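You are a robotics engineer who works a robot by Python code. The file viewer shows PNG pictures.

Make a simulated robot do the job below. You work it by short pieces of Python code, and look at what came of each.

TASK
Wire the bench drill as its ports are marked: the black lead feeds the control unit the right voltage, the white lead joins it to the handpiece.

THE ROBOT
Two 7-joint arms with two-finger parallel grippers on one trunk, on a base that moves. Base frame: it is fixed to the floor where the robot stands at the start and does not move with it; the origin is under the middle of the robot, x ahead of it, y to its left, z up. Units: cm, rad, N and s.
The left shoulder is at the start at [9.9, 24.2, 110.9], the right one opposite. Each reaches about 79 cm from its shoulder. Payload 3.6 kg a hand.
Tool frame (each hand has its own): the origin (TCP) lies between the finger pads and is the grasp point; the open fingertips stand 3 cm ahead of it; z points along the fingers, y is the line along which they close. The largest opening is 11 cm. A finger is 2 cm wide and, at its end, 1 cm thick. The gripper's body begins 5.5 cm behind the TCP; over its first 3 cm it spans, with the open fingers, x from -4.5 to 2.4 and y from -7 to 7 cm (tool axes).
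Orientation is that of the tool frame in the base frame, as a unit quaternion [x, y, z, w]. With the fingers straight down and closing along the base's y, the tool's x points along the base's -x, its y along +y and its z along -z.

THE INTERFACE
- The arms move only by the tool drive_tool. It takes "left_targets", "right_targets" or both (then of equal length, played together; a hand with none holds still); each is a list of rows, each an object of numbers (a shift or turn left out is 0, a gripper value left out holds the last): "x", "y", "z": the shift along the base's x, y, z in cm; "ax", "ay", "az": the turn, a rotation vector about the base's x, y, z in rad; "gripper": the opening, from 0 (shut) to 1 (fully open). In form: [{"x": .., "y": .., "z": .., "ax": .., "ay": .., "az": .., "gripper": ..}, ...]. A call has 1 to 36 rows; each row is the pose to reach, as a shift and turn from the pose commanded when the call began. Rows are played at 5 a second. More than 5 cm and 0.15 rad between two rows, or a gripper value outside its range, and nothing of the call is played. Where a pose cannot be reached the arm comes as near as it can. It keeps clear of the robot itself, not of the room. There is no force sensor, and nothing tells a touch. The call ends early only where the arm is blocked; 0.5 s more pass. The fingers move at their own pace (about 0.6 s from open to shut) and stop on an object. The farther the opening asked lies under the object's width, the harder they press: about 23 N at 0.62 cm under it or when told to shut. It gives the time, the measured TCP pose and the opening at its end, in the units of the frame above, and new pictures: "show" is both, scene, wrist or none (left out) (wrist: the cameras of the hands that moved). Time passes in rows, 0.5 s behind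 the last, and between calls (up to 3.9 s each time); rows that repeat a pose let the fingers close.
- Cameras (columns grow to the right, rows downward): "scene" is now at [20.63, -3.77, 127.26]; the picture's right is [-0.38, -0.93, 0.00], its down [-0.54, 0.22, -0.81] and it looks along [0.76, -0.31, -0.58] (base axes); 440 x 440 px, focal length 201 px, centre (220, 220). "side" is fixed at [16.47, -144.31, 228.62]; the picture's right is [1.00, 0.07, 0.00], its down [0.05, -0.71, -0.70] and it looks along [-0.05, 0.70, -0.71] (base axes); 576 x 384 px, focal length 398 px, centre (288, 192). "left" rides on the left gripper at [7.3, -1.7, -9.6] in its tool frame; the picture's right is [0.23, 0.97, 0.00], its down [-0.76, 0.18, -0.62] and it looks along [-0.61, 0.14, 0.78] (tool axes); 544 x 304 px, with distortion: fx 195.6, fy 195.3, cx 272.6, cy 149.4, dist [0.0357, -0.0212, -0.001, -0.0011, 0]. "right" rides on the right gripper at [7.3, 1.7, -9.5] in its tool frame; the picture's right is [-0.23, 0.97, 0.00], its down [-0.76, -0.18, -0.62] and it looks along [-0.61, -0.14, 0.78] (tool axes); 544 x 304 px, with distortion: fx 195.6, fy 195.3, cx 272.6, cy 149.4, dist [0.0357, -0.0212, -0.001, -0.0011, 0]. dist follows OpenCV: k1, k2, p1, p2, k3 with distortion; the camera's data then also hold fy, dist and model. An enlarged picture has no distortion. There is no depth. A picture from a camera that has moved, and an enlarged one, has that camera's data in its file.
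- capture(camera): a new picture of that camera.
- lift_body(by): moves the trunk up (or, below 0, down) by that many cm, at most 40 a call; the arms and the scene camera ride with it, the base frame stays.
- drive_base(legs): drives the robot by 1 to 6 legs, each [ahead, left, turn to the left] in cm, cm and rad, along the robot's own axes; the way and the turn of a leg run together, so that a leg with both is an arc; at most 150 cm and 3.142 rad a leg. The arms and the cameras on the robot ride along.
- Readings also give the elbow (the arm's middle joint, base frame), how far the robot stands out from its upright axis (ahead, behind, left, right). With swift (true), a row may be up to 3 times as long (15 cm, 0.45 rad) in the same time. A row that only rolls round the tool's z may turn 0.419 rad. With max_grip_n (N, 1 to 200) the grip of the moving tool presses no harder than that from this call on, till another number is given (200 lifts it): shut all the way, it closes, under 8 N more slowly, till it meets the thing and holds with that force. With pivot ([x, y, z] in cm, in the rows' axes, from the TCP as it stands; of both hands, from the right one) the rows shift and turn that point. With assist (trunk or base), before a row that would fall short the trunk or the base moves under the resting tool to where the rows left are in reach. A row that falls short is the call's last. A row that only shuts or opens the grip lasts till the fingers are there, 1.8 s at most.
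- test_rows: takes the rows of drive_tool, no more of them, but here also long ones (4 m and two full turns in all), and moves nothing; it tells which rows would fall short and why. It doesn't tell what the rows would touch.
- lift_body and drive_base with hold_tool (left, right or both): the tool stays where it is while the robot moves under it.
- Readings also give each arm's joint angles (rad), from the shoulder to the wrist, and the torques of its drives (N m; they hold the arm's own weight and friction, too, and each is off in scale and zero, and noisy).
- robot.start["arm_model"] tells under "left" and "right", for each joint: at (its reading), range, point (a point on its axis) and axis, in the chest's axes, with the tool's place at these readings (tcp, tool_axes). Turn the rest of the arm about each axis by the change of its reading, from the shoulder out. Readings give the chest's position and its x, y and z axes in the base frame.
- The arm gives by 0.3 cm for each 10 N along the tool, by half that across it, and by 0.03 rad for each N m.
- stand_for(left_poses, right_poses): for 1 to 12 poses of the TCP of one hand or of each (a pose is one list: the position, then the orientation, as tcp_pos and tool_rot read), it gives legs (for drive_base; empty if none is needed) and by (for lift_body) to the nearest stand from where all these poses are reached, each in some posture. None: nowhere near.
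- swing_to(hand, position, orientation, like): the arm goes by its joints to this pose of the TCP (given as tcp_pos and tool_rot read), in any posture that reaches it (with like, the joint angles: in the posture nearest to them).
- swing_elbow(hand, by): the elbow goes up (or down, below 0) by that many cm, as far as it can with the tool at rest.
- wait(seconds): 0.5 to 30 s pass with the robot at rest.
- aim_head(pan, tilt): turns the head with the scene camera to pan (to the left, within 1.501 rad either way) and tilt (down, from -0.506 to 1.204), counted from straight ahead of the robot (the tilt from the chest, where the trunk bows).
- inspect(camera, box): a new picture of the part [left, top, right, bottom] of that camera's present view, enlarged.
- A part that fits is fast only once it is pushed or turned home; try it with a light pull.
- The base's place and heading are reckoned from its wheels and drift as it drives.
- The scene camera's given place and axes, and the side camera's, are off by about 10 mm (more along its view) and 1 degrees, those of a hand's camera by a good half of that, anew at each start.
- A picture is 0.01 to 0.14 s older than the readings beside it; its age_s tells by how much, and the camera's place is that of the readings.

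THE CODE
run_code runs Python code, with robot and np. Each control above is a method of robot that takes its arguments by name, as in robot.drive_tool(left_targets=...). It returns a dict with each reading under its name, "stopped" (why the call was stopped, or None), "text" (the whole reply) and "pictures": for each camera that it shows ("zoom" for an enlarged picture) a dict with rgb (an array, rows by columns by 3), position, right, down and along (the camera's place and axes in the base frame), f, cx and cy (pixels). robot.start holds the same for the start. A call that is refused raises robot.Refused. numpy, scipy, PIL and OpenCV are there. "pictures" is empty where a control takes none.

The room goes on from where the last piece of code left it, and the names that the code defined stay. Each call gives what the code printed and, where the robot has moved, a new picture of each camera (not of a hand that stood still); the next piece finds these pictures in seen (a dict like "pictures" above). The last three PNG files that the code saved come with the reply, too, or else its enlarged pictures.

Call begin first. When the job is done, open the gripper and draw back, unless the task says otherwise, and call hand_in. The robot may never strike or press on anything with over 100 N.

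Request:
begin()

```text
The code runs in /workdir/runs/start0.
time_s: 0.0
left_tcp_pos: [52.06, 3.92, 114.59]
left_tool_rot: [0.0, 1.0, 0.0, -0.002]
left_opening: 10.97
left_joint angles: [2.344, 0.201, -1.658, 1.258, 2.848, -2.189, 1.854]
left_joint torques: [15.91, 1.51, 5.36, -2.81, -0.09, 0.13, 0.2]
left_elbow: [36.66, 27.45, 126.74]
right_tcp_pos: [38.54, -27.78, 111.25]
right_tool_rot: [0.0, 1.0, 0.0, -0.002]
right_opening: 11.02
right_joint angles: [2.25, 1.093, -1.405, 2.112, -2.061, 2.506, -3.002]
right_joint torques: [10.08, -2.88, 5.53, -2.75, 0.03, 0.16, 0.02]
right_elbow: [24.81, -50.66, 118.83]
trunk travel left (down, up): [-22.6, 53.7]
robot x, y, heading: [0.24, 0.2, -0.001]
stands out: [57.6, 27.0, 34.2, 57.3]
chest position: [8.04, -0.03, 111.4]
chest axes: [[0.9751, 0.0, -0.2219], [0.0, 1.0, 0.0001], [0.2219, -0.0001, 0.9751]]
head pan, tilt: [-0.384, 0.618]
at 0 s; pictures: scene, right, left, side
```

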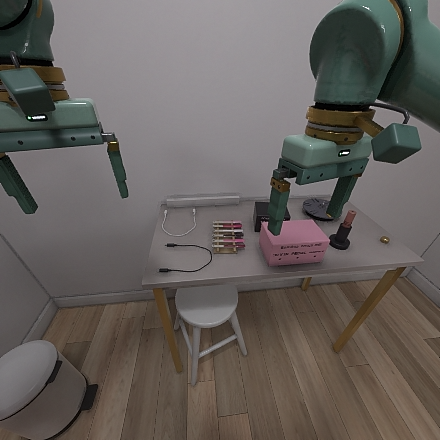

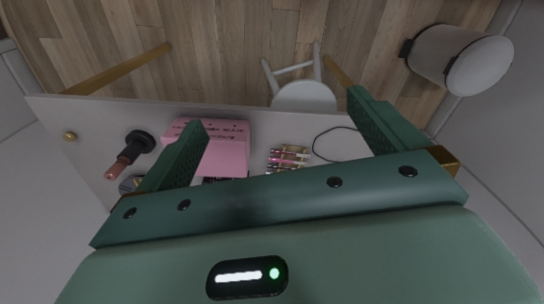

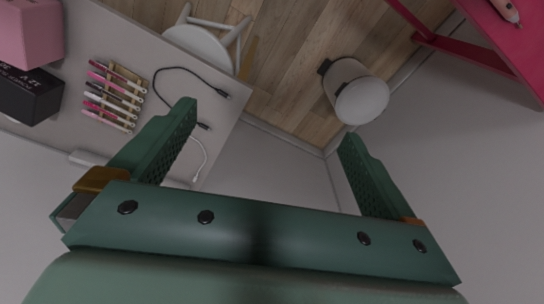

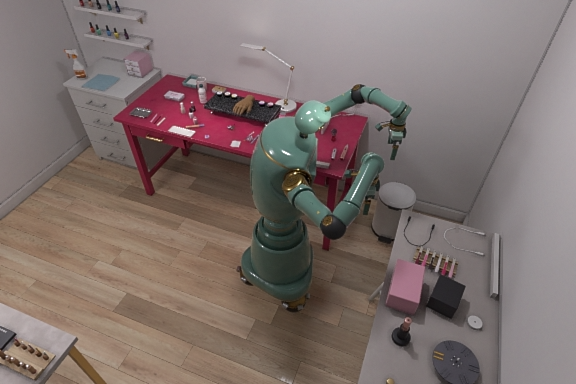

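```python
from PIL import Image
import json
print(robot.start.keys())
print(robot.start['arm_model'])
def save(p,name,scale=1):
    im=Image.fromarray(np.asarray(p['rgb']).astype(np.uint8))
    if scale!=1: im=im.resize((int(im.width*scale),int(im.height*scale)),Image.LANCZOS)
    im.save(name)
r=robot.inspect(camera='scene',box=[240,180,400,280]); print(r['text']); print({k:v for k,v in r['pictures']['zoom'].items() if k!='rgb'}, r['pictures']['zoom']['rgb'].shape)
r=robot.inspect(camera='scene',box=[145,185,265,285])
r=robot.inspect(camera='side',box=[370,200,510,384])
```

```text
dict_keys(['stopped', 'text', 'time_s', 'left_tcp_pos', 'left_tool_rot', 'left_opening', 'left_joint angles', 'left_joint torques', 'left_elbow', 'right_tcp_pos', 'right_tool_rot', 'right_opening', 'right_joint angles', 'right_joint torques', 'right_elbow', 'trunk travel left (down, up)', 'robot x, y, heading', 'stands out', 'chest position', 'chest axes', 'head pan, tilt', 'pictures', 'arm_model'])
{'left': {'at': [2.34345, 0.20001, -1.65859, 1.25891, 2.84925, -2.18917, 1.85354], 'range': [[-1.15192, 2.96706], [-0.40143, 2.56563], [-2.56563, 2.56563], [0.03491, 2.51327], [-2.86234, 2.86234], [-2.86234, 2.86234], [-3.00197, 3.00197]], 'point': [[1.93, 17.38, 0.01], [1.93, 24.19, 0.01], [8.49, 26.05, 6.42], [24.4, 27.54, 21.59], [29.93, 20.97, 26.02], [37.93, 3.96, 31.54], [39.15, 3.96, 26.18]], 'axis': [[0.0, -1.0, 0.0001], [-0.6984, 0.0001, 0.7157], [-0.7014, -0.1988, -0.6845], [0.6833, 0.0858, -0.7251], [-0.4084, 0.8682, -0.282], [-0.9219, 0.2411, 0.3034], [-0.2217, 0.0, 0.9751]], 'slides': [False, False, False, False, False, False, False], 'tcp': [42.14, 3.96, 13.02], 'tool_axes': [[-0.9751, -0.0007, -0.2217], [-0.0006, 1.0, -0.0002], [0.2217, 0.0, -0.9751]]}, 'right': {'at': [2.24938, 1.0931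, -1.40482, 2.11185, -2.06071, 2.50682, -3.00162], 'range': [[-1.15192, 2.96706], [-0.40143, 2.56563], [-2.56563, 2.56563], [0.03491, 2.51327], [-2.86234, 2.86234], [-2.86234, 2.86234], [-3.00197, 3.00197]], 'point': [[1.93, -17.35, 0.02], [1.93, -24.16, 0.02], [5.28, -32.47, 2.72], [14.77, -50.54, 11.01], [19.4, -44.28, 16.74], [25.49, -27.71, 25.22], [26.71, -27.72, 19.86]], 'axis': [[0.0, -1.0, 0.0001], [0.6281, -0.0001, -0.7781], [0.3577, -0.888, 0.2889], [-0.7337, -0.0759, 0.6752], [0.311, 0.846, 0.433], [-0.0071, 0.8573, -0.5148], [0.2216, -0.0003, -0.9751]], 'slides': [False, False, False, False, False, False, False], 'tcp': [29.7, -27.72, 6.69], 'tool_axes': [[-0.9751, -0.0002, -0.2216], [-0.0002, 1.0, -0.0004], [0.2216, -0.0003, -0.9751]]}}
2.75 times; it has an f, cx and cy of its own
{'position': array([ 20.63,  -3.77, 127.26]), 'right': array([-3.751e-01, -9.270e-01,  1.000e-04]), 'down': array([-0.5378,  0.2175, -0.8145]), 'along': array([ 0.7551, -0.3056, -0.5801]), 'f': 553.0, 'cx': -55.0, 'cy': 192.5, 'age_s': 0.04} (440, 440, 3)
at 0 s; pictures: 002_zoom.png, 003_zoom.png, 004_zoom.png
```

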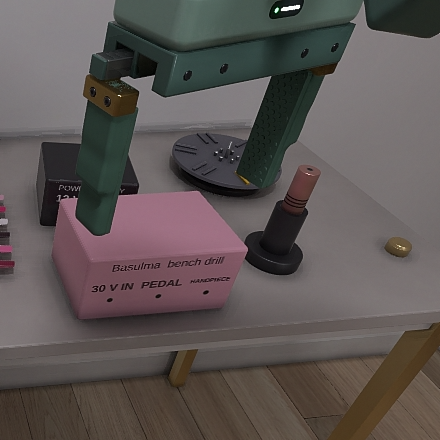

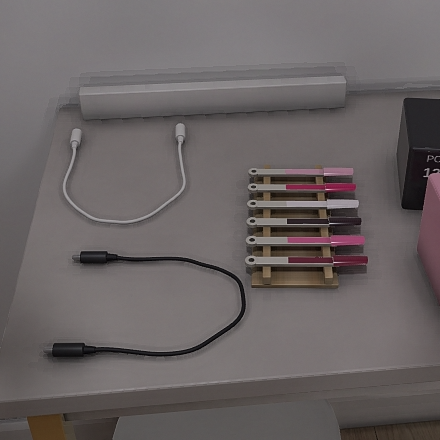

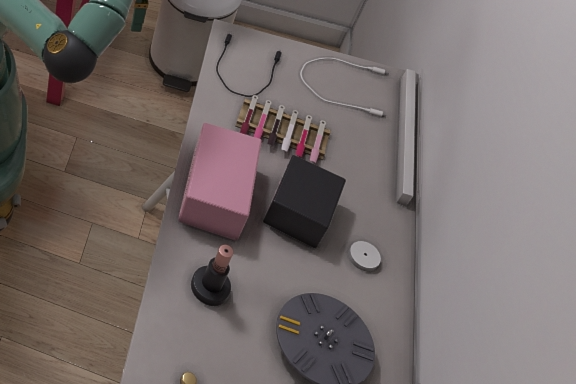

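```python
import cv2
from scipy.spatial.transform import Rotation as R
S=robot.start['pictures']
for k,p in S.items(): print(k,{a:b for a,b in p.items() if a!='rgb'})
def ray(p,u,v):
    if p.get('dist') is not None:
        K=np.array([[p['f'],0,p['cx']],[0,p.get('fy',p['f']),p['cy']],[0,0,1.]])
        x,y=cv2.undistortPoints(np.array([[[u,v]]],float),K,np.array(p['dist'],float))[0,0]
    else:
        x=(u-p['cx'])/p['f']; y=(v-p['cy'])/p.get('fy',p['f'])
    d=np.array(p['along'])+x*np.array(p['right'])+y*np.array(p['down'])
    return np.array(p['position'],float),d/np.linalg.norm(d)
def tri(*obs):
    A=np.zeros((3,3));b=np.zeros(3);rs=[]
    for p,u,v in obs:
        o,d=ray(p,u,v);M=np.eye(3)-np.outer(d,d);A+=M;b+=M@o;rs.append((o,M))
    X=np.linalg.solve(A,b)
    return X,[round(float(np.linalg.norm(M@(X-o))),2) for o,M in rs]
def onz(p,u,v,z):
    o,d=ray(p,u,v);return o+d*(z-o[2])/d[2]
def proj(p,X):
    X=np.array(X,float)-np.array(p['position'])
    c=np.array([X@np.array(p['right']),X@np.array(p['down']),X@np.array(p['along'])])
    if p.get('dist') is not None:
        K=np.array([[p['f'],0,p['cx']],[0,p.get('fy',p['f']),p['cy']],[0,0,1.]])
        return cv2.projectPoints(c[None],np.zeros(3),np.zeros(3),K,np.array(p['dist'],float))[0][0,0]
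    return np.array([p['cx']+p['f']*c[0]/c[2],p['cy']+p.get('fy',p['f'])*c[1]/c[2]])
np.set_printoptions(precision=3,suppress=True,linewidth=160)
z1=robot.inspect(camera='scene',box=[240,180,400,280])['pictures']['zoom']
z2=robot.inspect(camera='scene',box=[145,185,265,285])['pictures']['zoom']
z3=robot.inspect(camera='side',box=[370,200,510,384])['pictures']['zoom']
print('gold',tri((z1,398,244),(z3,188,378)))
print('handpiece top',tri((z1,309,169),(z3,226,250)))
print('black1',tri((z2,47,350),(z3,230,34)))
print('black2',tri((z2,75,258),(z3,279,51)))
print('white1',tri((z2,77,129),(z3,387,72)))
print('white2',tri((z2,181,124),(z3,384,114)))
print('pink corner FR',tri((z1,247,249),(z3,180,212)))
print('pink corner BR',tri((z1,201,192),(z3,245,218)))
print('table corner',tri((S['scene'],142,284),(z3,213,19)))
```

```text
scene {'position': array([ 20.63,  -3.77, 127.26]), 'right': array([-3.751e-01, -9.270e-01,  1.000e-04]), 'down': array([-0.5378,  0.2175, -0.8145]), 'along': array([ 0.7551, -0.3056, -0.5801]), 'f': 201.1, 'cx': 220.0, 'cy': 220.0, 'age_s': 0.04}
right {'position': array([ 31.27, -25.96, 120.76]), 'right': array([ 0.2283,  0.9736, -0.0019]), 'down': array([ 0.7612, -0.1773,  0.6238]), 'along': array([ 0.607 , -0.1438, -0.7815]), 'f': 195.6, 'cx': 272.6, 'cy': 149.4, 'fy': 195.3, 'dist': array([ 0.0357, -0.0212, -0.001 , -0.0011,  0.    ]), 'model': 'radial', 'age_s': 0.032}
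left {'position': array([ 45.02,   2.21, 124.15]), 'right': array([-2.274e-01,  9.738e-01,  4.000e-04]), 'down': array([0.7623, 0.1777, 0.6223]), 'along': array([ 0.6059,  0.1417, -0.7829]), 'f': 195.6, 'cx': 272.6, 'cy': 149.4, 'fy': 195.3, 'dist': array([ 0.0357, -0.0212, -0.001 , -0.0011,  0.    ]), 'model': 'radial', 'age_s': 0.036}
side {'position': array([  16.47, -144.31,  228.62]), 'right': array([0.9974, 0.0715, 0.    ]), 'down': array([ 0.051 , -0.7112, -0.7011]), 'along': array([-0.0501,  0.6993, -0.713 ]), 'f': 397.9, 'cx': 288.0, 'cy': 192.0, 'age_s': 0.058}
gold (array([ 51.541, -87.968,  74.222]), [1.13, 1.13])
handpiece top (array([ 57.608, -69.996,  87.976]), [1.01, 1.01])
black1 (array([71.582, -1.851, 71.247]), [1.31, 1.31])
black2 (array([82.85 , -6.64 , 71.628]), [1.53, 1.53])
white1 (array([107.488, -11.436,  72.194]), [1.86, 1.86])
white2 (array([103.17 , -24.594,  72.528]), [1.68, 1.68])
pink corner FR (array([ 52.737, -58.464,  81.031]), [2.08, 2.08])
pink corner BR (array([ 63.894, -60.067,  82.644]), [1.21, 1.21])
table corner (array([68.29 ,  3.794, 70.496]), [1.41, 1.41])
at 0 s; pictures: 005_zoom.png, 006_zoom.png, 007_zoom.png
```

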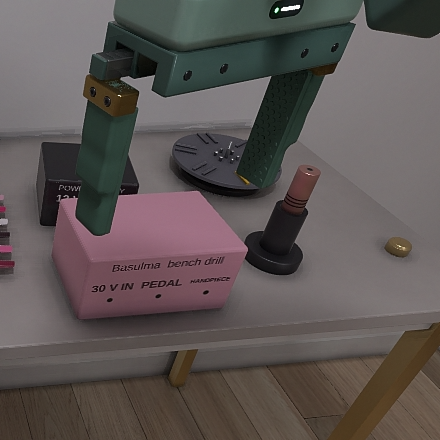

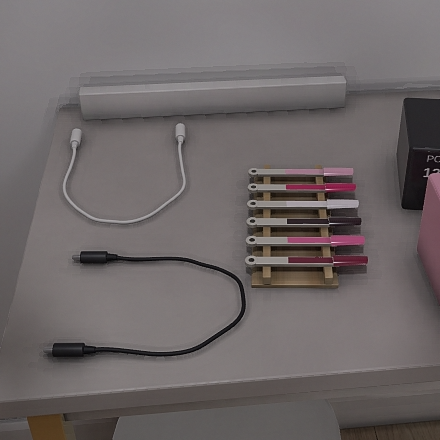

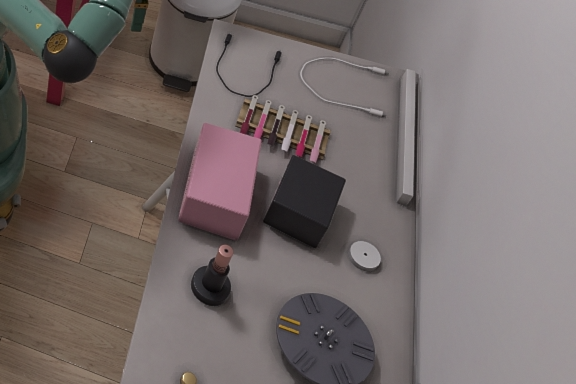

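```python
sc=S['scene'];sd=S['side']
for n,(u,v) in dict(FL=(142,284),FR=(423,260),BL=(163,207),BR=(346,196)).items(): print(n,onz(sc,u,v,72))
for n,(u,v) in dict(FL=(213,19),F2=(121,384),BL=(420,72),B2=(414,384)).items(): print(n,onz(z3,u,v,72))
for n,(u,v) in dict(a=(205,124),b=(262,141),c=(245,218),d=(180,212)).items(): print('pink',n,onz(z3,u,v,82))
for n,(u,v) in dict(a=(291,156),b=(346,180),c=(327,229),d=(271,203)).items(): print('black',n,onz(z3,u,v,82))
for n,(u,v) in dict(a=(194,384),b=(246,354),c=(176,329)).items(): print('stool foot',n,onz(sc,u,v,0))
print('stool seat',onz(sc,206,305,45),onz(sc,206,322,45))
print('leg',onz(sc,180,372,0),onz(sc,337,351,0))
print('red table leg',onz(sd,327,249,0),onz(sd,151,194,0))
print('other table',onz(sd,77,339,72))
print('base',onz(sd,242,275,5),onz(sd,295,305,5))
r=robot.aim_head(pan=-0.384,tilt=1.1)
save(r['pictures']['scene'],'a.png',2)
save(robot.capture(camera='side')['pictures']['side'],'b.png',2)
```

```text
FL [68.653  4.339 72.   ]
FR [ 40.699 -92.997  72.   ]
BL [114.517  -9.732  72.   ]
BR [  87.499 -108.191   72.   ]
FL [66.62   0.945 72.   ]
F2 [ 38.797 -89.384  72.   ]
BL [113.843 -12.785  72.   ]
B2 [ 91.226 -85.626  72.   ]
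pink a [ 57.858 -38.795  82.   ]
pink b [ 69.2   -42.257  82.   ]
pink c [ 62.913 -60.386  82.   ]
pink d [ 50.479 -59.991  82.   ]
black a [ 74.526 -45.529  82.   ]
black b [ 84.452 -50.444  82.   ]
black c [ 78.241 -61.609  82.   ]
black d [ 68.513 -56.741  82.   ]
stool foot a [57.96  -4.626  0.   ]
stool foot b [ 60.1   -35.564   0.   ]
stool foot c [88.604 -1.887  0.   ]
stool seat [ 69.921 -17.041  45.   ] [ 62.739 -14.599  45.   ]
leg [65.672  0.826  0.   ] [ 42.004 -84.351   0.   ]
red table leg [31.918 25.567  0.   ] [-109.005   69.819   -0.   ]
other table [-73.789 -80.078  72.   ]
base [-23.809  -3.076   5.   ] [ 12.04  -22.073   5.   ]
at 1 s; pictures: scene, side, a.png, b.png
```

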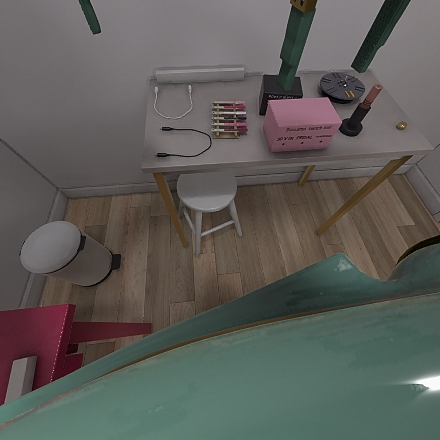

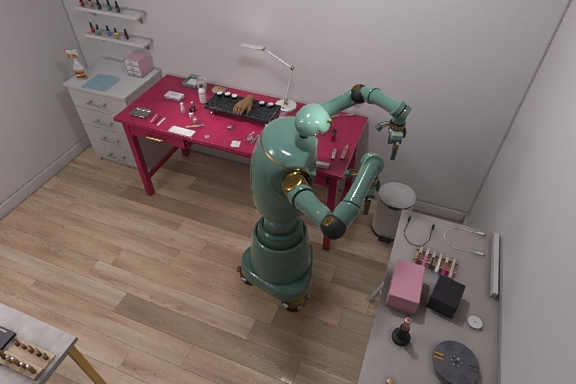

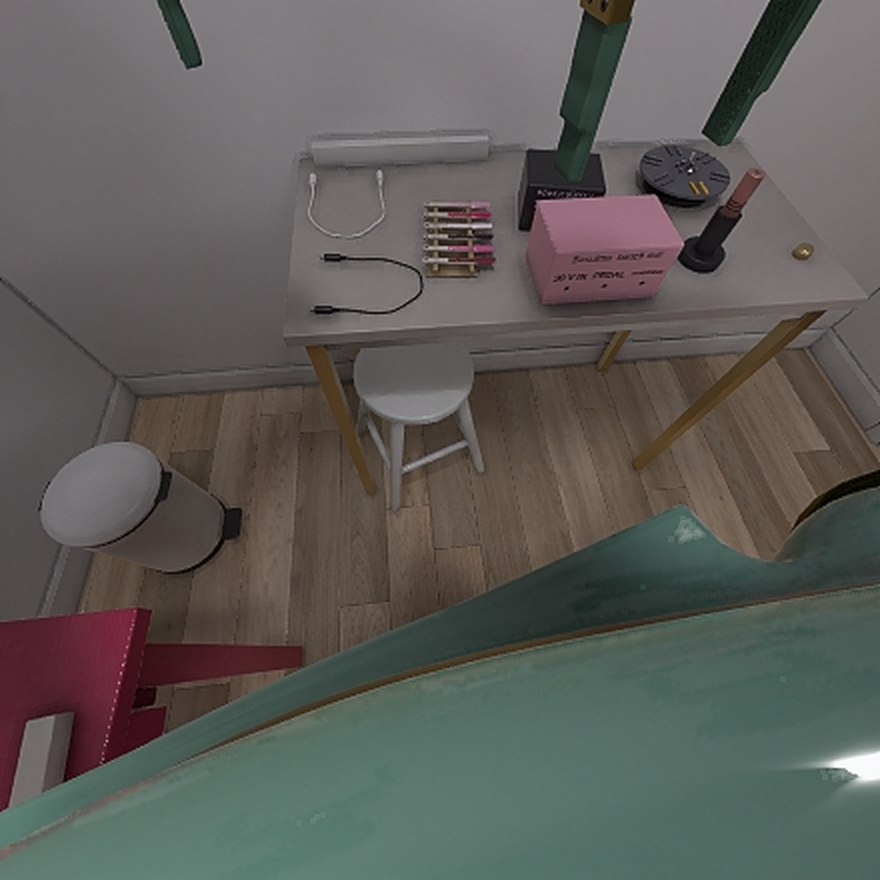

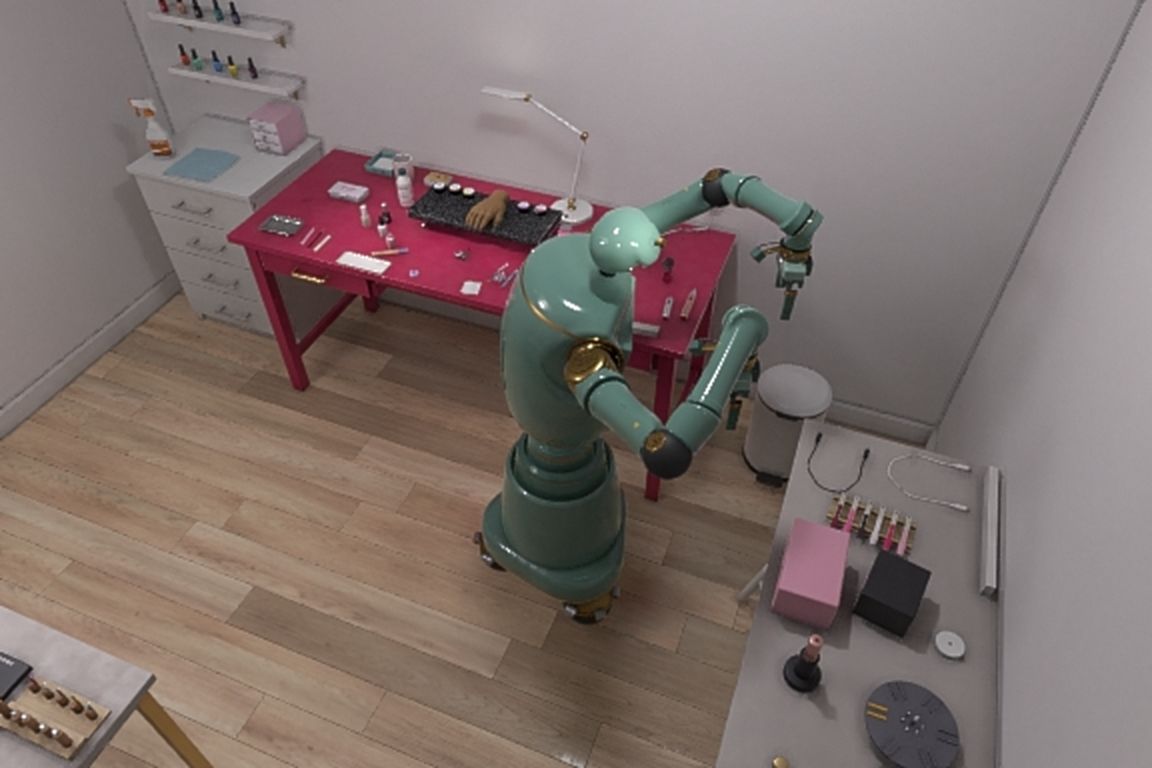

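```python
r=robot.aim_head(pan=0,tilt=0.65)
r=robot.drive_base(legs=[[10,-26,0],[0,0,-0.28]])
print(r['text'])
```

```text
time_s: 5.9
left_tcp_pos: [61.27, -36.09, 114.64]
left_tool_rot: [0.138, 0.99, 0.0, -0.001]
left_opening: 10.97
left_joint angles: [2.344, 0.199, -1.66, 1.258, 2.85, -2.19, 1.854]
left_joint torques: [15.12, 1.31, 5.17, -2.85, -0.11, 0.13, 0.11]
left_elbow: [53.01, -9.13, 126.81]
right_tcp_pos: [39.75, -62.83, 111.19]
right_tool_rot: [0.139, 0.99, 0.0, -0.001]
right_opening: 11.02
right_joint angles: [2.25, 1.093, -1.405, 2.11, -2.061, 2.506, -3.002]
right_joint torques: [10.39, -3.1, 5.42, -2.88, 0.05, 0.16, 0.0]
right_elbow: [20.14, -80.92, 118.68]
trunk travel left (down, up): [-22.6, 53.7]
robot x, y, heading: [10.08, -25.88, -0.279]
stands out: [57.6, 30.6, 34.2, 57.3]
chest position: [18.06, -27.76, 111.34]
chest axes: [[0.938, -0.2664, -0.2219], [0.2734, 0.9619, 0.0005], [0.2134, -0.0611, 0.9751]]
head pan, tilt: [-0.002, 0.651]
at 6 s; pictures: scene, right, left, side
```

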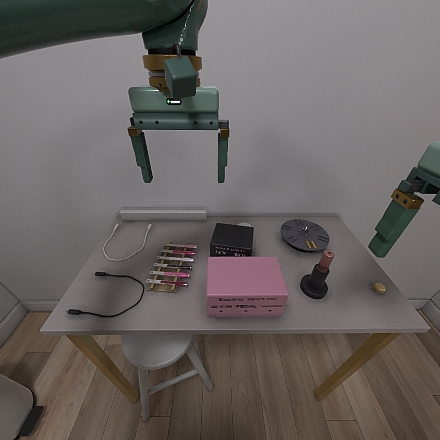

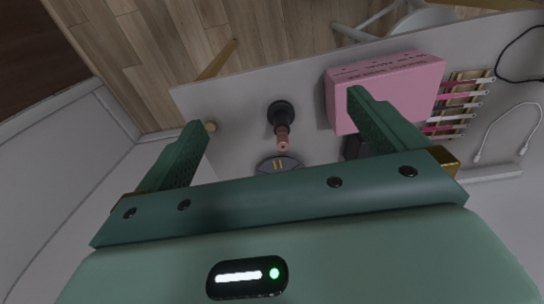

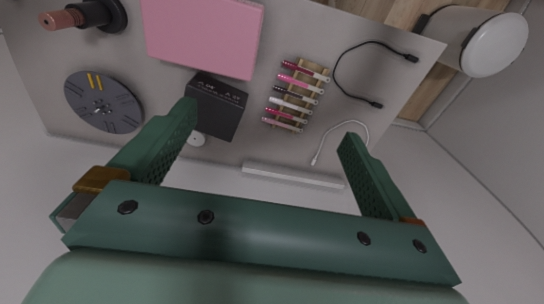

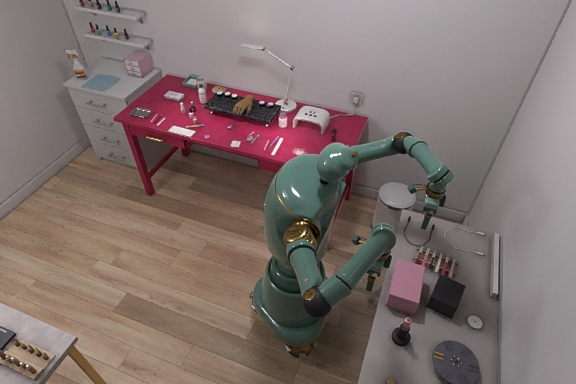

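```python
def zoom(cam,box):
    return robot.inspect(camera=cam,box=[float(b) for b in box])['pictures']['zoom']
a1=zoom('left',[175,60,265,150])
a2=zoom('scene',[200,215,280,295])
a3=zoom('scene',[200,250,290,340])
```

```text
at 6 s; pictures: 014_zoom.png, 015_zoom.png, 016_zoom.png
```

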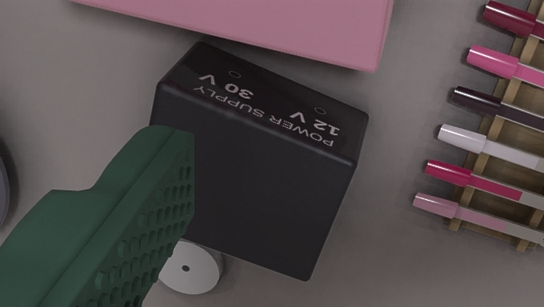

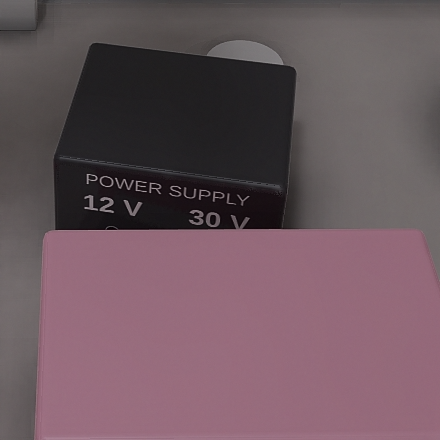

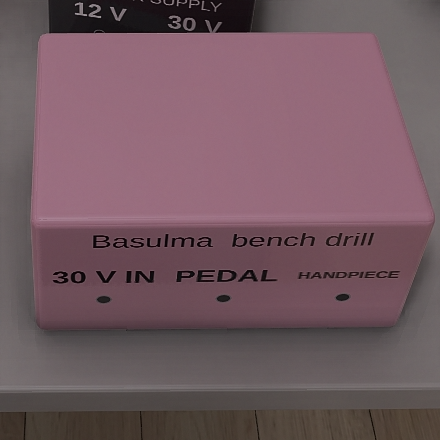

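```python
TH=-0.28
RW=R.from_euler('z',TH)          # work frame -> base
def B(p): return RW.apply(p)
def W(p): return RW.inv().apply(p)
DOWN=R.from_quat([0,1,0,0])
def ori(yaw=0,pitch=0,roll=0):
    # work-frame orientation: pitch>0 tilts fingers toward +d (ahead), then yaw about vertical
    return R.from_euler('z',yaw)*R.from_euler('x',roll)*R.from_euler('y',-pitch)*DOWN
ST={}
def upd(r):
    for k,v in r.items():
        if k not in('pictures','text'): ST[k]=v
    return r
def meas(h): return W(np.array(ST[h+'_tcp_pos'])), RW.inv()*R.from_quat(ST[h+'_tool_rot'])
upd(robot.wait(seconds=0.5))
CMD={h:meas(h) for h in('left','right')}
def mkrows(h,wps,step=3.0,astep=0.12):
    p0,r0=CMD[h];rows=[];pp,rp=p0,r0
    for wp in wps:
        p=np.array(wp[0],float) if wp[0] is not None else pp
        rr=wp[1] if len(wp)>1 and wp[1] is not None else rp
        g=wp[2] if len(wp)>2 else None
        dv=(rr*rp.inv()).as_rotvec()
        n=max(1,int(np.ceil(max(np.linalg.norm(p-pp)/step,np.linalg.norm(dv)/astep)-1e-9)))
        for i in range(1,n+1):
            t=i/n;q=pp+(p-pp)*t;rq=R.from_rotvec(dv*t)*rp
            rows.append((q,rq,g))
        pp,rp=p,rr
    return rows
def rel(h,rows):
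    p0,r0=CMD[h];out=[]
    for q,rq,g in rows:
        s=B(q-p0);a=B((rq*r0.inv()).as_rotvec())
        d=dict(x=float(s[0]),y=float(s[1]),z=float(s[2]),ax=float(a[0]),ay=float(a[1]),az=float(a[2]))
        if g is not None: d['gripper']=float(g)
        out.append(d)
    return out
def show(h):
    p,r=meas(h);pc,rc=CMD[h]
    print(h,'W',p,'err',p-pc,'rot err',(r*rc.inv()).as_rotvec(),'open',ST[h+'_opening'],'elbow',W(np.array(ST[h+'_elbow'])),'q',ST[h+'_joint angles'])
def move(h,wps,step=3.0,astep=0.12,quiet=False,**kw):
    rows=mkrows(h,wps,step,astep);r=None
    while rows:
        ch,rows=rows[:36],rows[36:]
        r=upd(robot.drive_tool(**{h+'_targets':rel(h,ch)},**kw))
        CMD[h]=(ch[-1][0],ch[-1][1])
        p,rr=meas(h)
        if r['stopped']:
            print('STOPPED',r['stopped']);print(r['text']);CMD[h]=(p,rr);break
    if not quiet: show(h)
    return r
def test(h,wps):
    rows=mkrows(h,wps,step=8,astep=0.3)
    r=robot.test_rows(**{h+'_targets':rel(h,rows[:36])});print(r['text']);return r
def toW(p):
    q=dict(p)
    for k in('position','right','down','along'): q[k]=W(np.array(p[k],float))
    return q
PICS={}
def snap(cam,box=None,name=None,out=None,scale=1):
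    p=robot.capture(camera=cam)['pictures'][cam] if box is None else zoom(cam,box)
    p=toW(p);p['cam']=cam
    if cam in('left','right'): p['tool']=meas(cam)
    if name: PICS[name]=p
    if out: save(p,out,scale)
    return p
show('left');show('right')
print(W(np.array(ST['chest position'])), W(np.array([10.08,-25.88,0])))
A1=toW(a1);A2=toW(a2);A3=toW(a3)
print('12V',tri((A1,320,111),(A2,113,230)))
print('sup top FL',tri((A1,355,166),(A2,55,157)))
print('sup top FR',tri((A1,158,85),(A2,288,187)))
print('sup top BL',tri((A1,310,282),(A2,92,43)))
print('pink top BL',tri((A1,376,70),(A2,44,231)))
```

```text
left W [ 68.866 -17.708 114.5  ] err [0. 0. 0.] rot err [0. 0. 0.] open 10.97 elbow [ 53.404   5.846 126.99 ] q [2.344, 0.199, -1.66, 1.258, 2.85, -2.19, 1.854]
right W [ 55.59  -49.339 111.2  ] err [0. 0. 0.] rot err [0. 0. 0.] open 11.02 elbow [ 41.718 -72.203 118.68 ] q [2.25, 1.093, -1.405, 2.11, -2.061, 2.506, -3.002]
[ 25.03  -21.656 111.34 ] [ 16.84  -22.086   0.   ]
12V (array([ 81.056, -22.808,  80.251]), [1.04, 1.04])
sup top FL (array([ 82.154, -19.695,  84.84 ]), [1.09, 1.09])
sup top FR (array([ 79.151, -31.694,  85.748]), [0.86, 0.86])
sup top BL (array([ 91.417, -21.527,  85.594]), [1.05, 1.05])
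pink top BL (array([ 75.228, -19.422,  86.457]), [1.01, 1.01])
at 6 s; pictures: scene, side
```

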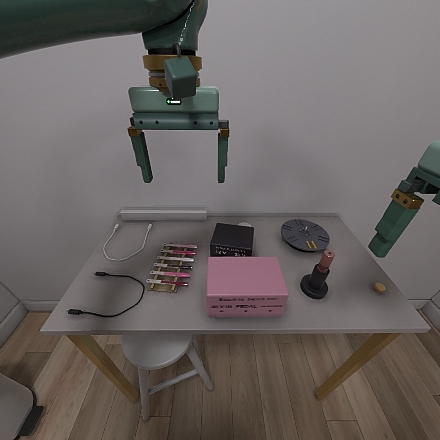

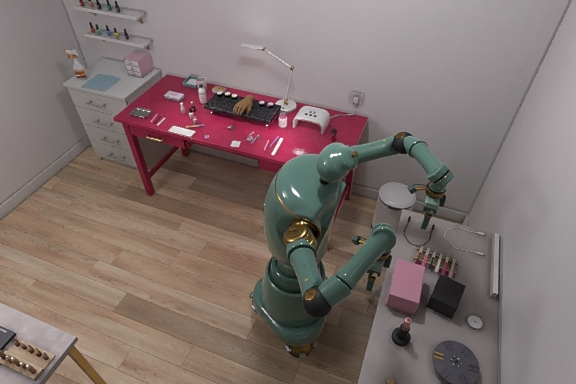

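```python
snap('left',name='L0')
move('left',[((78,-22,101),ori(0,0))])
snap('left',name='L1',out='a.png',scale=2)
snap('left',[150,0,350,112],name='L1z',out='b.png',scale=2)
```

```text
left W [ 78.049 -21.925 100.97 ] err [ 0.049  0.075 -0.03 ] rot err [-0.     0.002  0.003] open 10.97 elbow [ 57.188  -1.921 116.97 ] q [2.005, -0.052, -1.649, 0.815, 2.463, -2.026, 1.545]
at 9 s; pictures: scene, left, side, a.png, b.png
```

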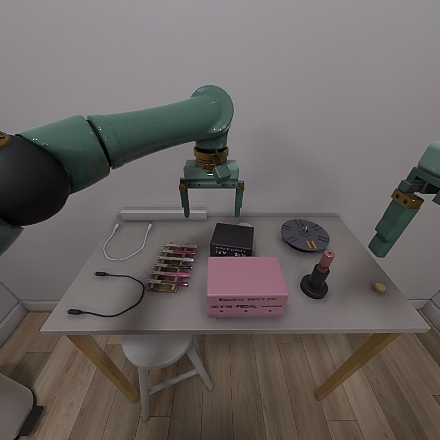

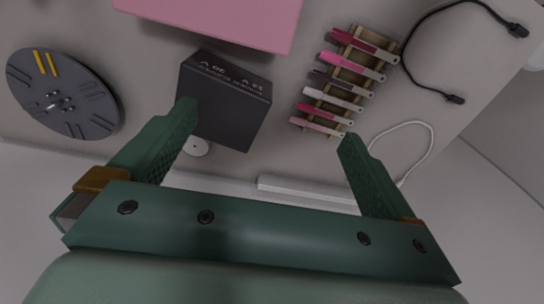

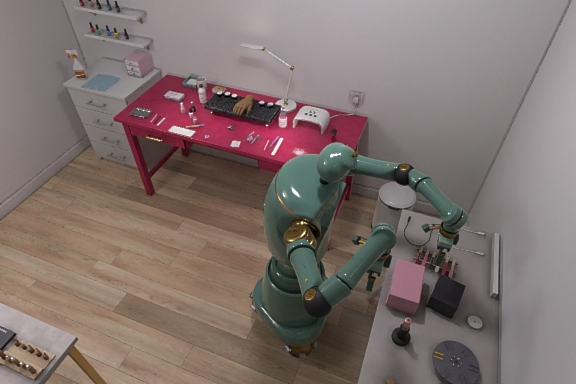

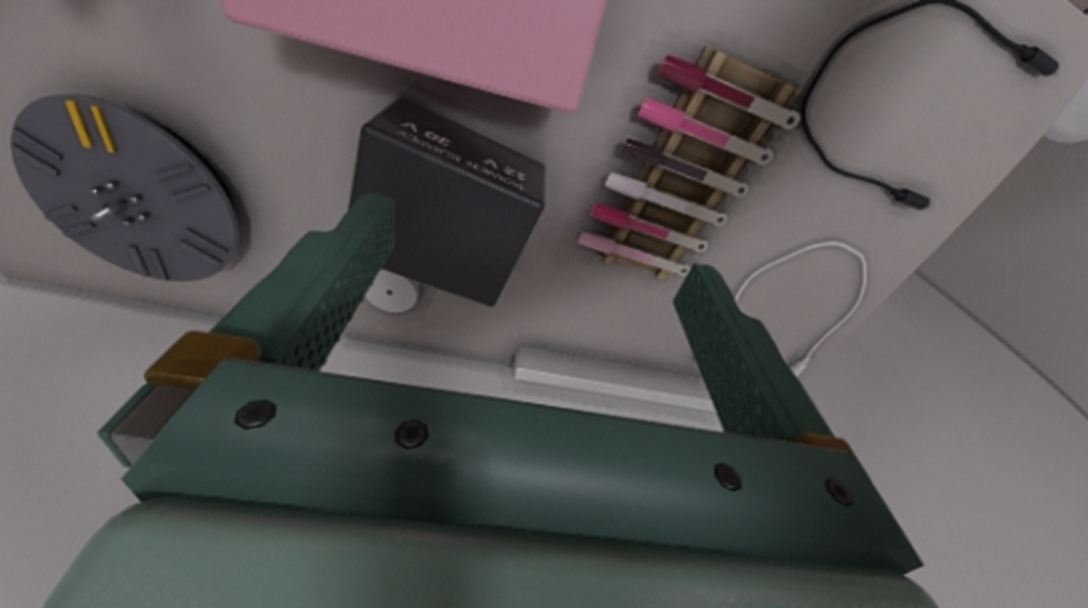

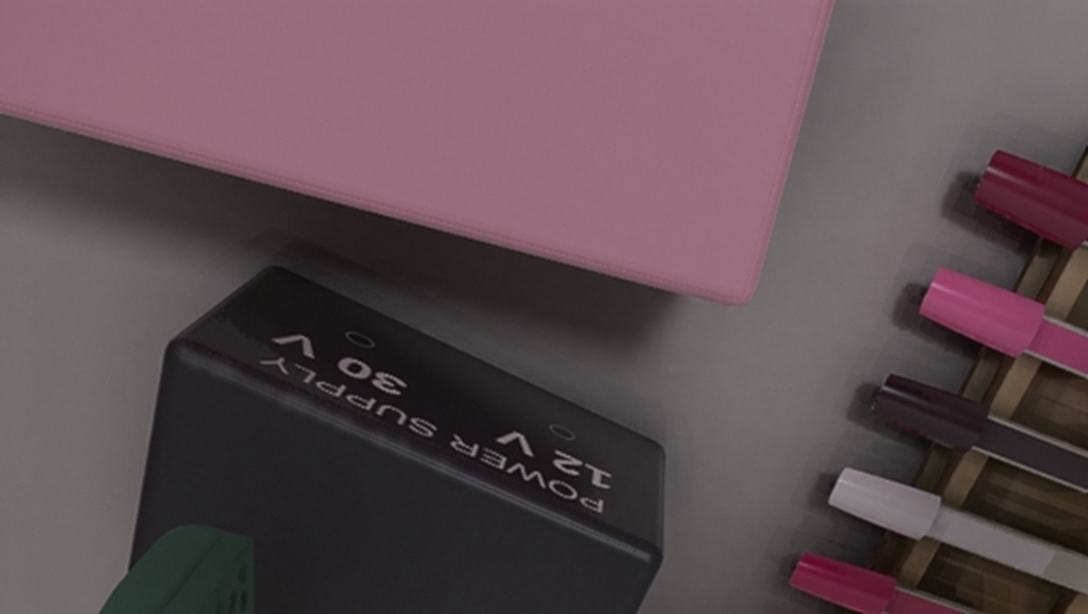

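```python
P=PICS['L1z']
print('12V',tri((A1,320,111),(P,563/2,432/2)))
print('30V',tri((A1,235,74),(P,360/2,339/2)))
print('sup top FL',tri((A1,355,166),(P,658/2,556/2)))
print('sup top FR',tri((A1,158,85),(P,170/2,345/2)))
print('sup bot FR',tri((A1,200,41),(P,274/2,266/2)))
print('sup bot FL',tri((A1,369,114),(P,664/2,444/2)))
print('pink top BL',tri((A1,376,70),(P,748/2,304/2)))
print(P['position'],A1['position'])
move('left',[((77,-8,98),ori(-0.7,0))])
snap('left',name='L2',out='a.png',scale=2)
```

```text
12V (array([ 82.078, -23.964,  78.684]), [0.02, 0.02])
30V (array([ 81.109, -30.081,  77.89 ]), [0.0, 0.0])
sup top FL (array([ 83.071, -20.816,  83.604]), [0.04, 0.04])
sup top FR (array([ 80.461, -33.301,  83.664]), [0.0, 0.0])
sup bot FR (array([ 80.596, -33.351,  74.728]), [0.01, 0.01])
sup bot FL (array([ 82.891, -20.686,  75.414]), [0.02, 0.02])
pink top BL (array([ 76.174, -20.413,  84.628]), [0.06, 0.06])
[ 70.796 -23.625 110.5  ] [ 61.7   -19.384 124.16 ]
left W [76.97  -7.751 98.08 ] err [-0.03   0.249  0.08 ] rot err [-0.003 -0.005  0.002] open 10.97 elbow [ 56.331  12.785 113.53 ] q [1.871, 0.41, -1.492, 1.283, 2.316, -2.086, 0.887]
at 10 s; pictures: scene, left, side, a.png
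```

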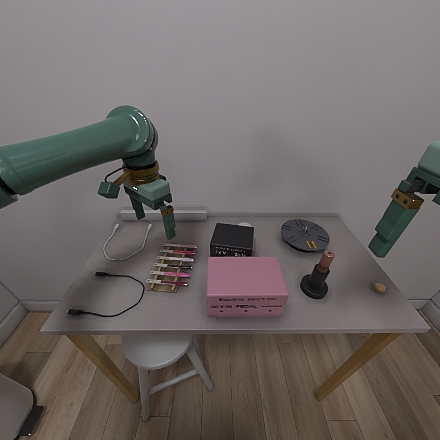

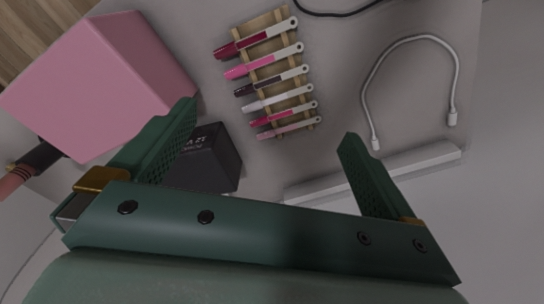

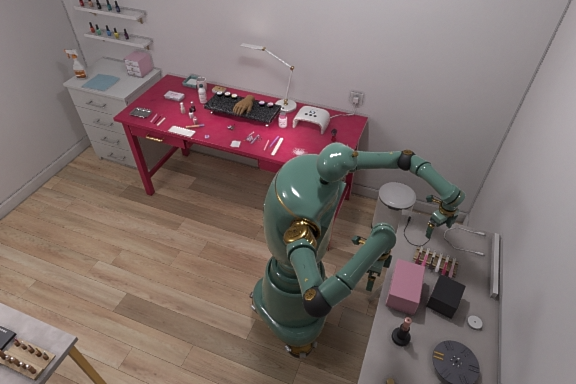

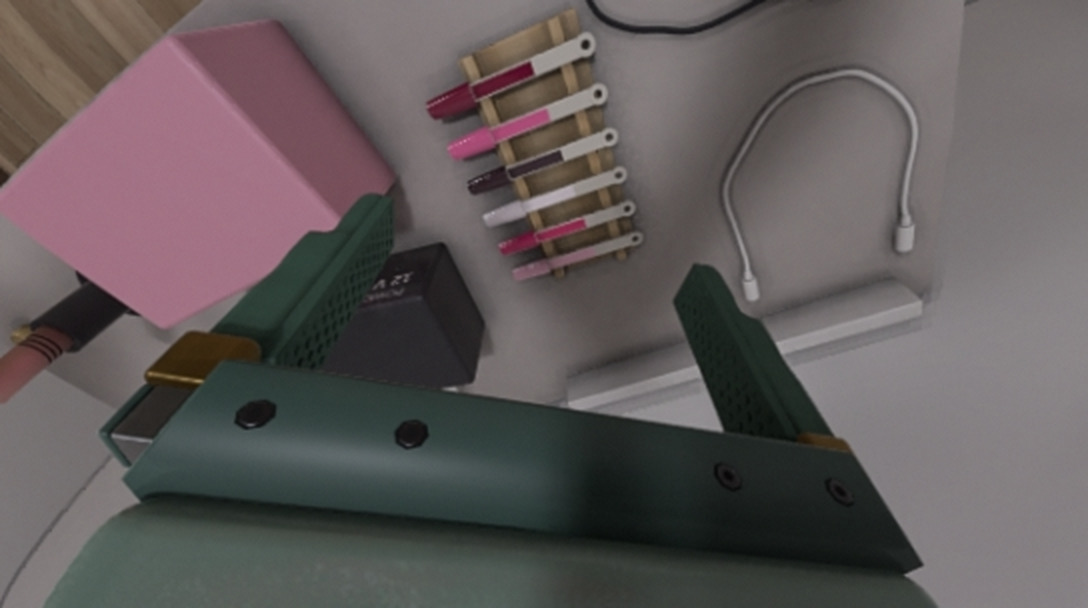

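```python
P=PICS['L1']
print(onz(P,1037/2,60/2,75.3),onz(P,910/2,198/2,75.3))
P2=PICS['L2']
print(onz(P2,905/2,238/2,75.3),onz(P2,750/2,290/2,75.3))
H={}
H['L1']=[(791,119),(764,155),(741,188),(719,218),(701,245)]
H['L2']=[(586,44),(599,93),(611,136),(620,174),(629,208)]
for a,b in zip(H['L1'],H['L2']): print(tri((P,a[0]/2,a[1]/2),(P2,b[0]/2,b[1]/2)))
snap('left',[260,0,350,130],name='L2z',out='b.png',scale=1)
move('left',[((69,10,88),ori(0,0))])
snap('left',name='L3',out='a.png',scale=2)
```

```text
[65.822 14.951 75.3  ] [78.177 13.671 75.3  ]
[102.292  17.041  75.3  ] [102.156   3.293  75.3  ]
(array([74.309, -3.512, 78.426]), [0.06, 0.06])
(array([77.245, -3.803, 78.192]), [0.08, 0.08])
(array([80.203, -4.064, 78.136]), [0.1, 0.1])
(array([83.183, -4.435, 78.073]), [0.07, 0.07])
(array([86.079, -4.747, 78.217]), [0.09, 0.09])
left W [69.312 10.015 88.03 ] err [0.312 0.015 0.03 ] rot err [-0.006 -0.003  0.003] open 10.97 elbow [ 45.869  27.383 109.25 ] q [1.717, 1.002, -1.587, 1.74, 2.079, -1.803, 1.304]
at 12 s; pictures: scene, left, side, b.png, a.png
```

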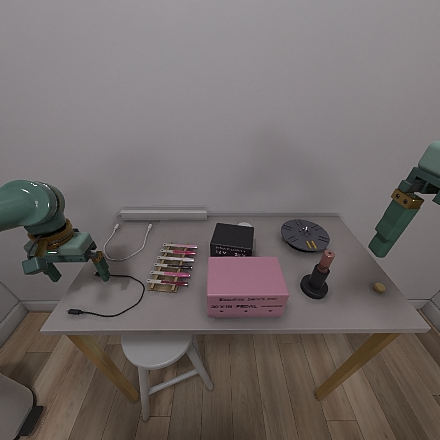

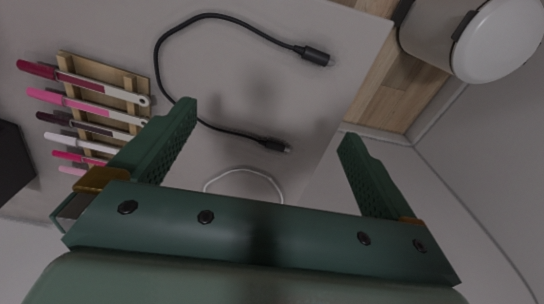

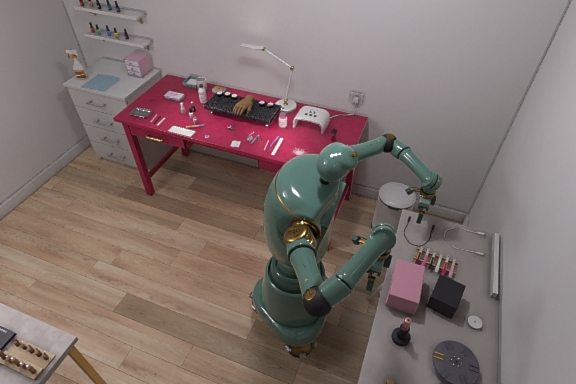

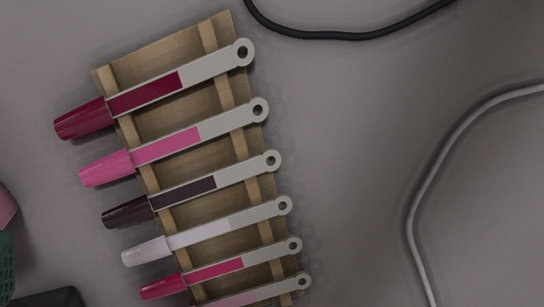

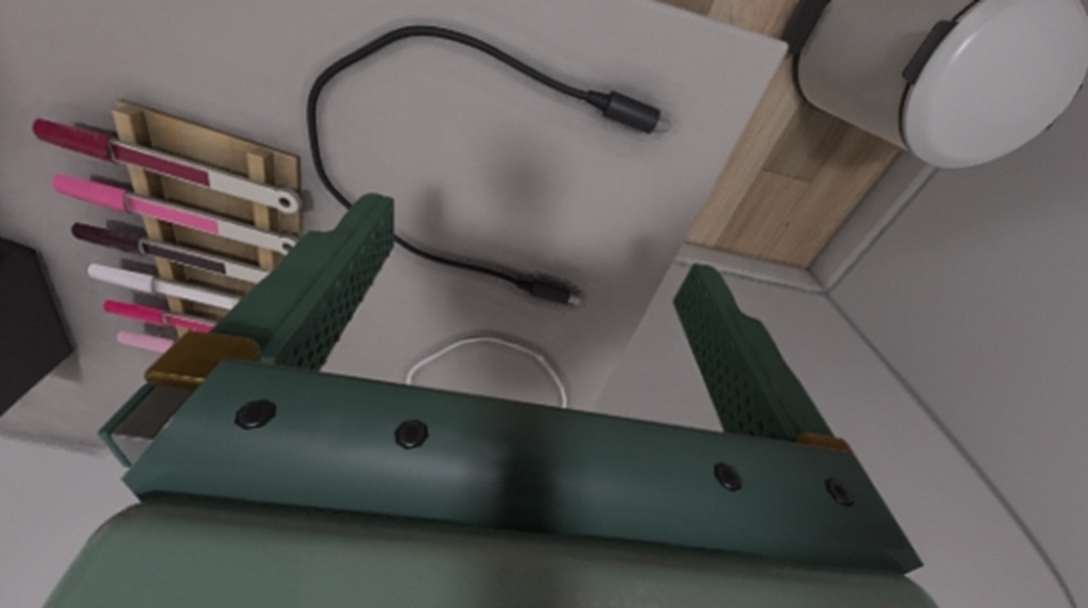

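```python
snap('left',[270,30,360,81],name='L3a',out='a.png',scale=2)
snap('left',[230,120,320,171],name='L3b',out='b.png',scale=2)
snap('left',[50,30,230,132],name='L3c',out='c.png',scale=2)
```

```text
at 12 s; pictures: a.png, b.png, c.png
```

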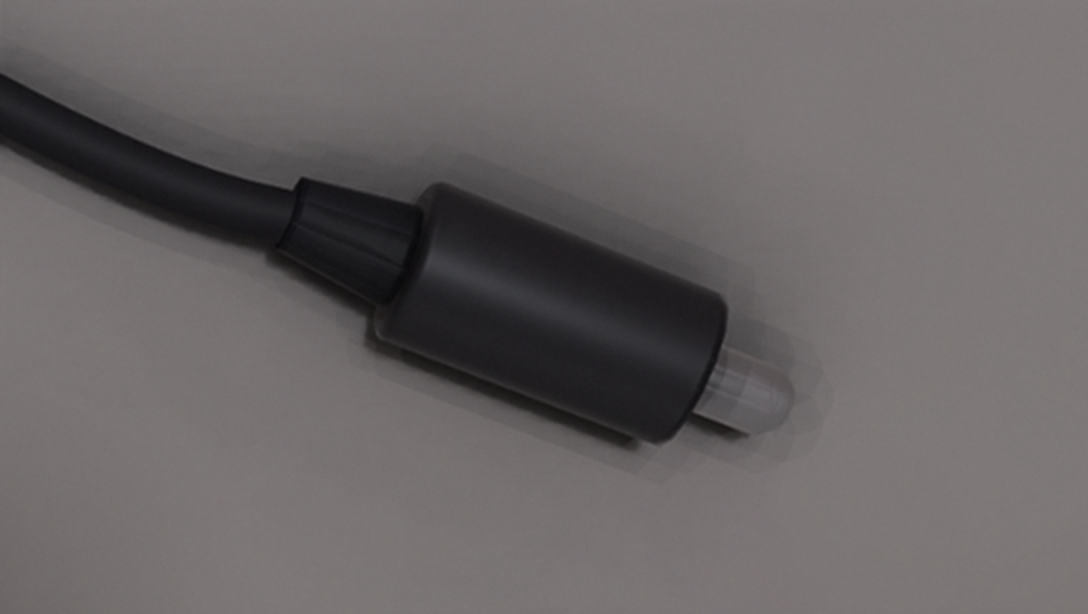

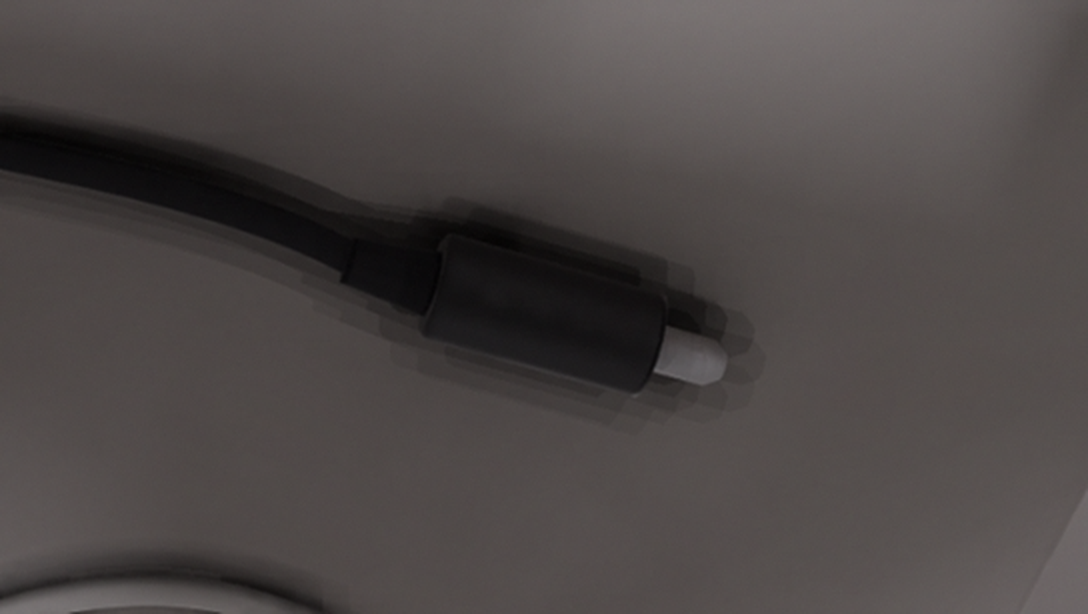

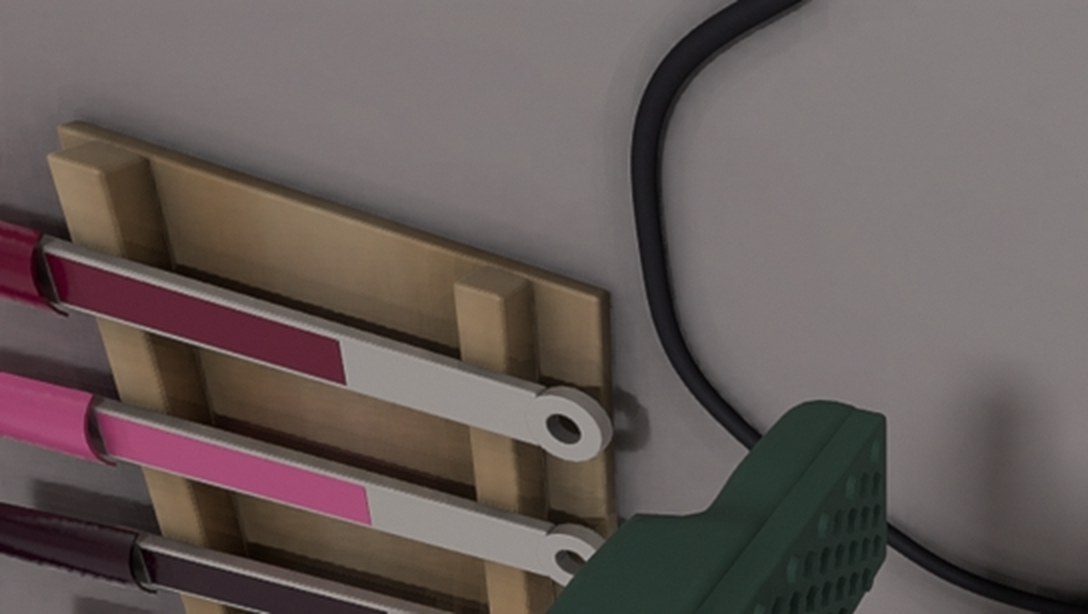

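```python
from scipy import ndimage as ndi
from scipy.optimize import least_squares
from PIL import ImageDraw
SIZE={'left':(544,304),'right':(544,304),'scene':(440,440),'side':(576,384)}
def zoomat(cam,X,w=90,base=None,name=None,out=None,scale=1):
    if base is None: base=snap(cam)
    u,v=proj(base,X);Wd,Ht=SIZE[cam];h=w*Ht/Wd
    u=min(max(u,w/2),Wd-w/2);v=min(max(v,h/2),Ht-h/2)
    return snap(cam,[u-w/2,v-h/2,u+w/2,v+h/2],name=name,out=out,scale=scale)
HOLES=np.array([[74.3,-3.5,78.3],[77.25,-3.8,78.2],[80.2,-4.07,78.2],[83.18,-4.43,78.2],[86.1,-4.75,78.2],[89.05,-5.05,78.2]])
def findhole(p,X):
    u,v=proj(p,X);img=np.asarray(p['rgb']).astype(float);g=img.min(2)
    dist=np.linalg.norm(X-p['position']);s=p['f']/dist
    rad=int(1.3*s)
    u0,v0=int(round(u)),int(round(v))
    x0,y0=max(u0-rad,0),max(v0-rad,0)
    sub=g[y0:max(v0+rad,0),x0:max(u0+rad,0)]
    if sub.size<100: return None
    sub=cv2.resize(sub,None,fx=4,fy=4,interpolation=cv2.INTER_CUBIC)
    top=np.percentile(sub,93)
    m=sub>top*0.84
    holes=ndi.binary_fill_holes(m)&~m
    lab,n=ndi.label(holes)
    best=None
    for i in range(1,n+1):
        a=(lab==i).sum()/16/s**2
        if 0.04<a<0.5:
            cy,cx=ndi.center_of_mass(lab==i);cx=(cx+0.5)/4+x0;cy=(cy+0.5)/4+y0
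            dd=np.hypot(cx-u,cy-v)
            if best is None or dd<best[0]: best=(dd,cx,cy,a)
    return None if best is None else best[1:]
OBS=[]
def collect(cam,tag):
    base=snap(cam);tiles=[]
    for i,X in enumerate(HOLES):
        u,v=proj(base,X)
        if not(5<u<SIZE[cam][0]-5 and 5<v<SIZE[cam][1]-5): continue
        p=zoomat(cam,X,90,base)
        f=findhole(p,X)
        uu,vv=proj(p,X)
        im=Image.fromarray(np.asarray(p['rgb']));d=ImageDraw.Draw(im)
        if f:
            d.ellipse([f[0]-1.5,f[1]-1.5,f[0]+0.5,f[1]+0.5],fill=(255,0,0))
            q={k:v for k,v in p.items() if k!='rgb'}
            OBS.append((cam,tag,'h%d'%i,q,f[0],f[1]))
        tiles.append(im.crop((int(uu-60),int(vv-60),int(uu+60),int(vv+60))))
    return tiles
def montage(rowsT,out,sz=120):
    M=Image.new('RGB',(sz*max(len(t) for t in rowsT),sz*len(rowsT)))
    for j,t in enumerate(rowsT):
        for i,im in enumerate(t): M.paste(im,(i*sz,j*sz))
    M.save(out)
TT=[]
for k,(p,o) in enumerate([((76,-3,92),ori(0,0)),((78,-2,94),ori(-0.9,0)),((78,-6,94),ori(0.9,0)),((66,-3,96),ori(0,0.4)),((76,-3,106),ori(0,0)),((79,1,92),ori(-1.5,0))]):
    move('left',[(p,o)]);upd(robot.wait(seconds=0.5))
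    TT.append(collect('left','c%d'%k))
montage(TT,'a.png')
print(len(OBS))
```

```text
left W [75.993 -2.944 92.1  ] err [-0.007  0.056  0.1  ] rot err [0.001 0.004 0.001] open 10.97 elbow [ 54.433  16.526 111.51 ] q [1.819, 0.562, -1.602, 1.412, 2.203, -1.894, 1.454]
left W [78.048 -2.02  94.28 ] err [ 0.048 -0.02   0.28 ] rot err [ 0.001 -0.003 -0.001] open 10.97 elbow [ 55.317  15.73  110.2  ] q [1.754, 0.525, -1.422, 1.295, 2.203, -2.073, 0.562]
left W [77.973 -5.995 94.18 ] err [-0.027  0.005  0.18 ] rot err [-0.001  0.002  0.006] open 10.97 elbow [ 55.987  12.894 115.37 ] q [1.96, 0.424, -1.782, 1.26, 2.32, -1.792, 2.272]
left W [66.037 -2.914 96.13 ] err [0.037 0.086 0.13 ] rot err [-0.003  0.001  0.001] open 10.97 elbow [ 48.817  24.224 114.69 ] q [1.984, 0.864, -1.689, 2.201, 1.817, -1.71, 1.885]
left W [ 76.041  -3.148 106.3  ] err [ 0.041 -0.148  0.3  ] rot err [-0.006 -0.001 -0.001] open 10.97 elbow [ 53.621  14.899 120.6  ] q [2.152, 0.494, -1.7, 1.276, 2.58, -2.1, 1.492]
left W [79.131  1.268 92.19 ] err [0.131 0.268 0.19 ] rot err [-0.003  0.002 -0.003] open 10.97 elbow [ 54.563  16.397 107.52 ] q [1.651, 0.546, -1.3, 1.234, 2.119, -2.117, -0.12]
35
at 29 s; pictures: scene, left, side, a.png
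```

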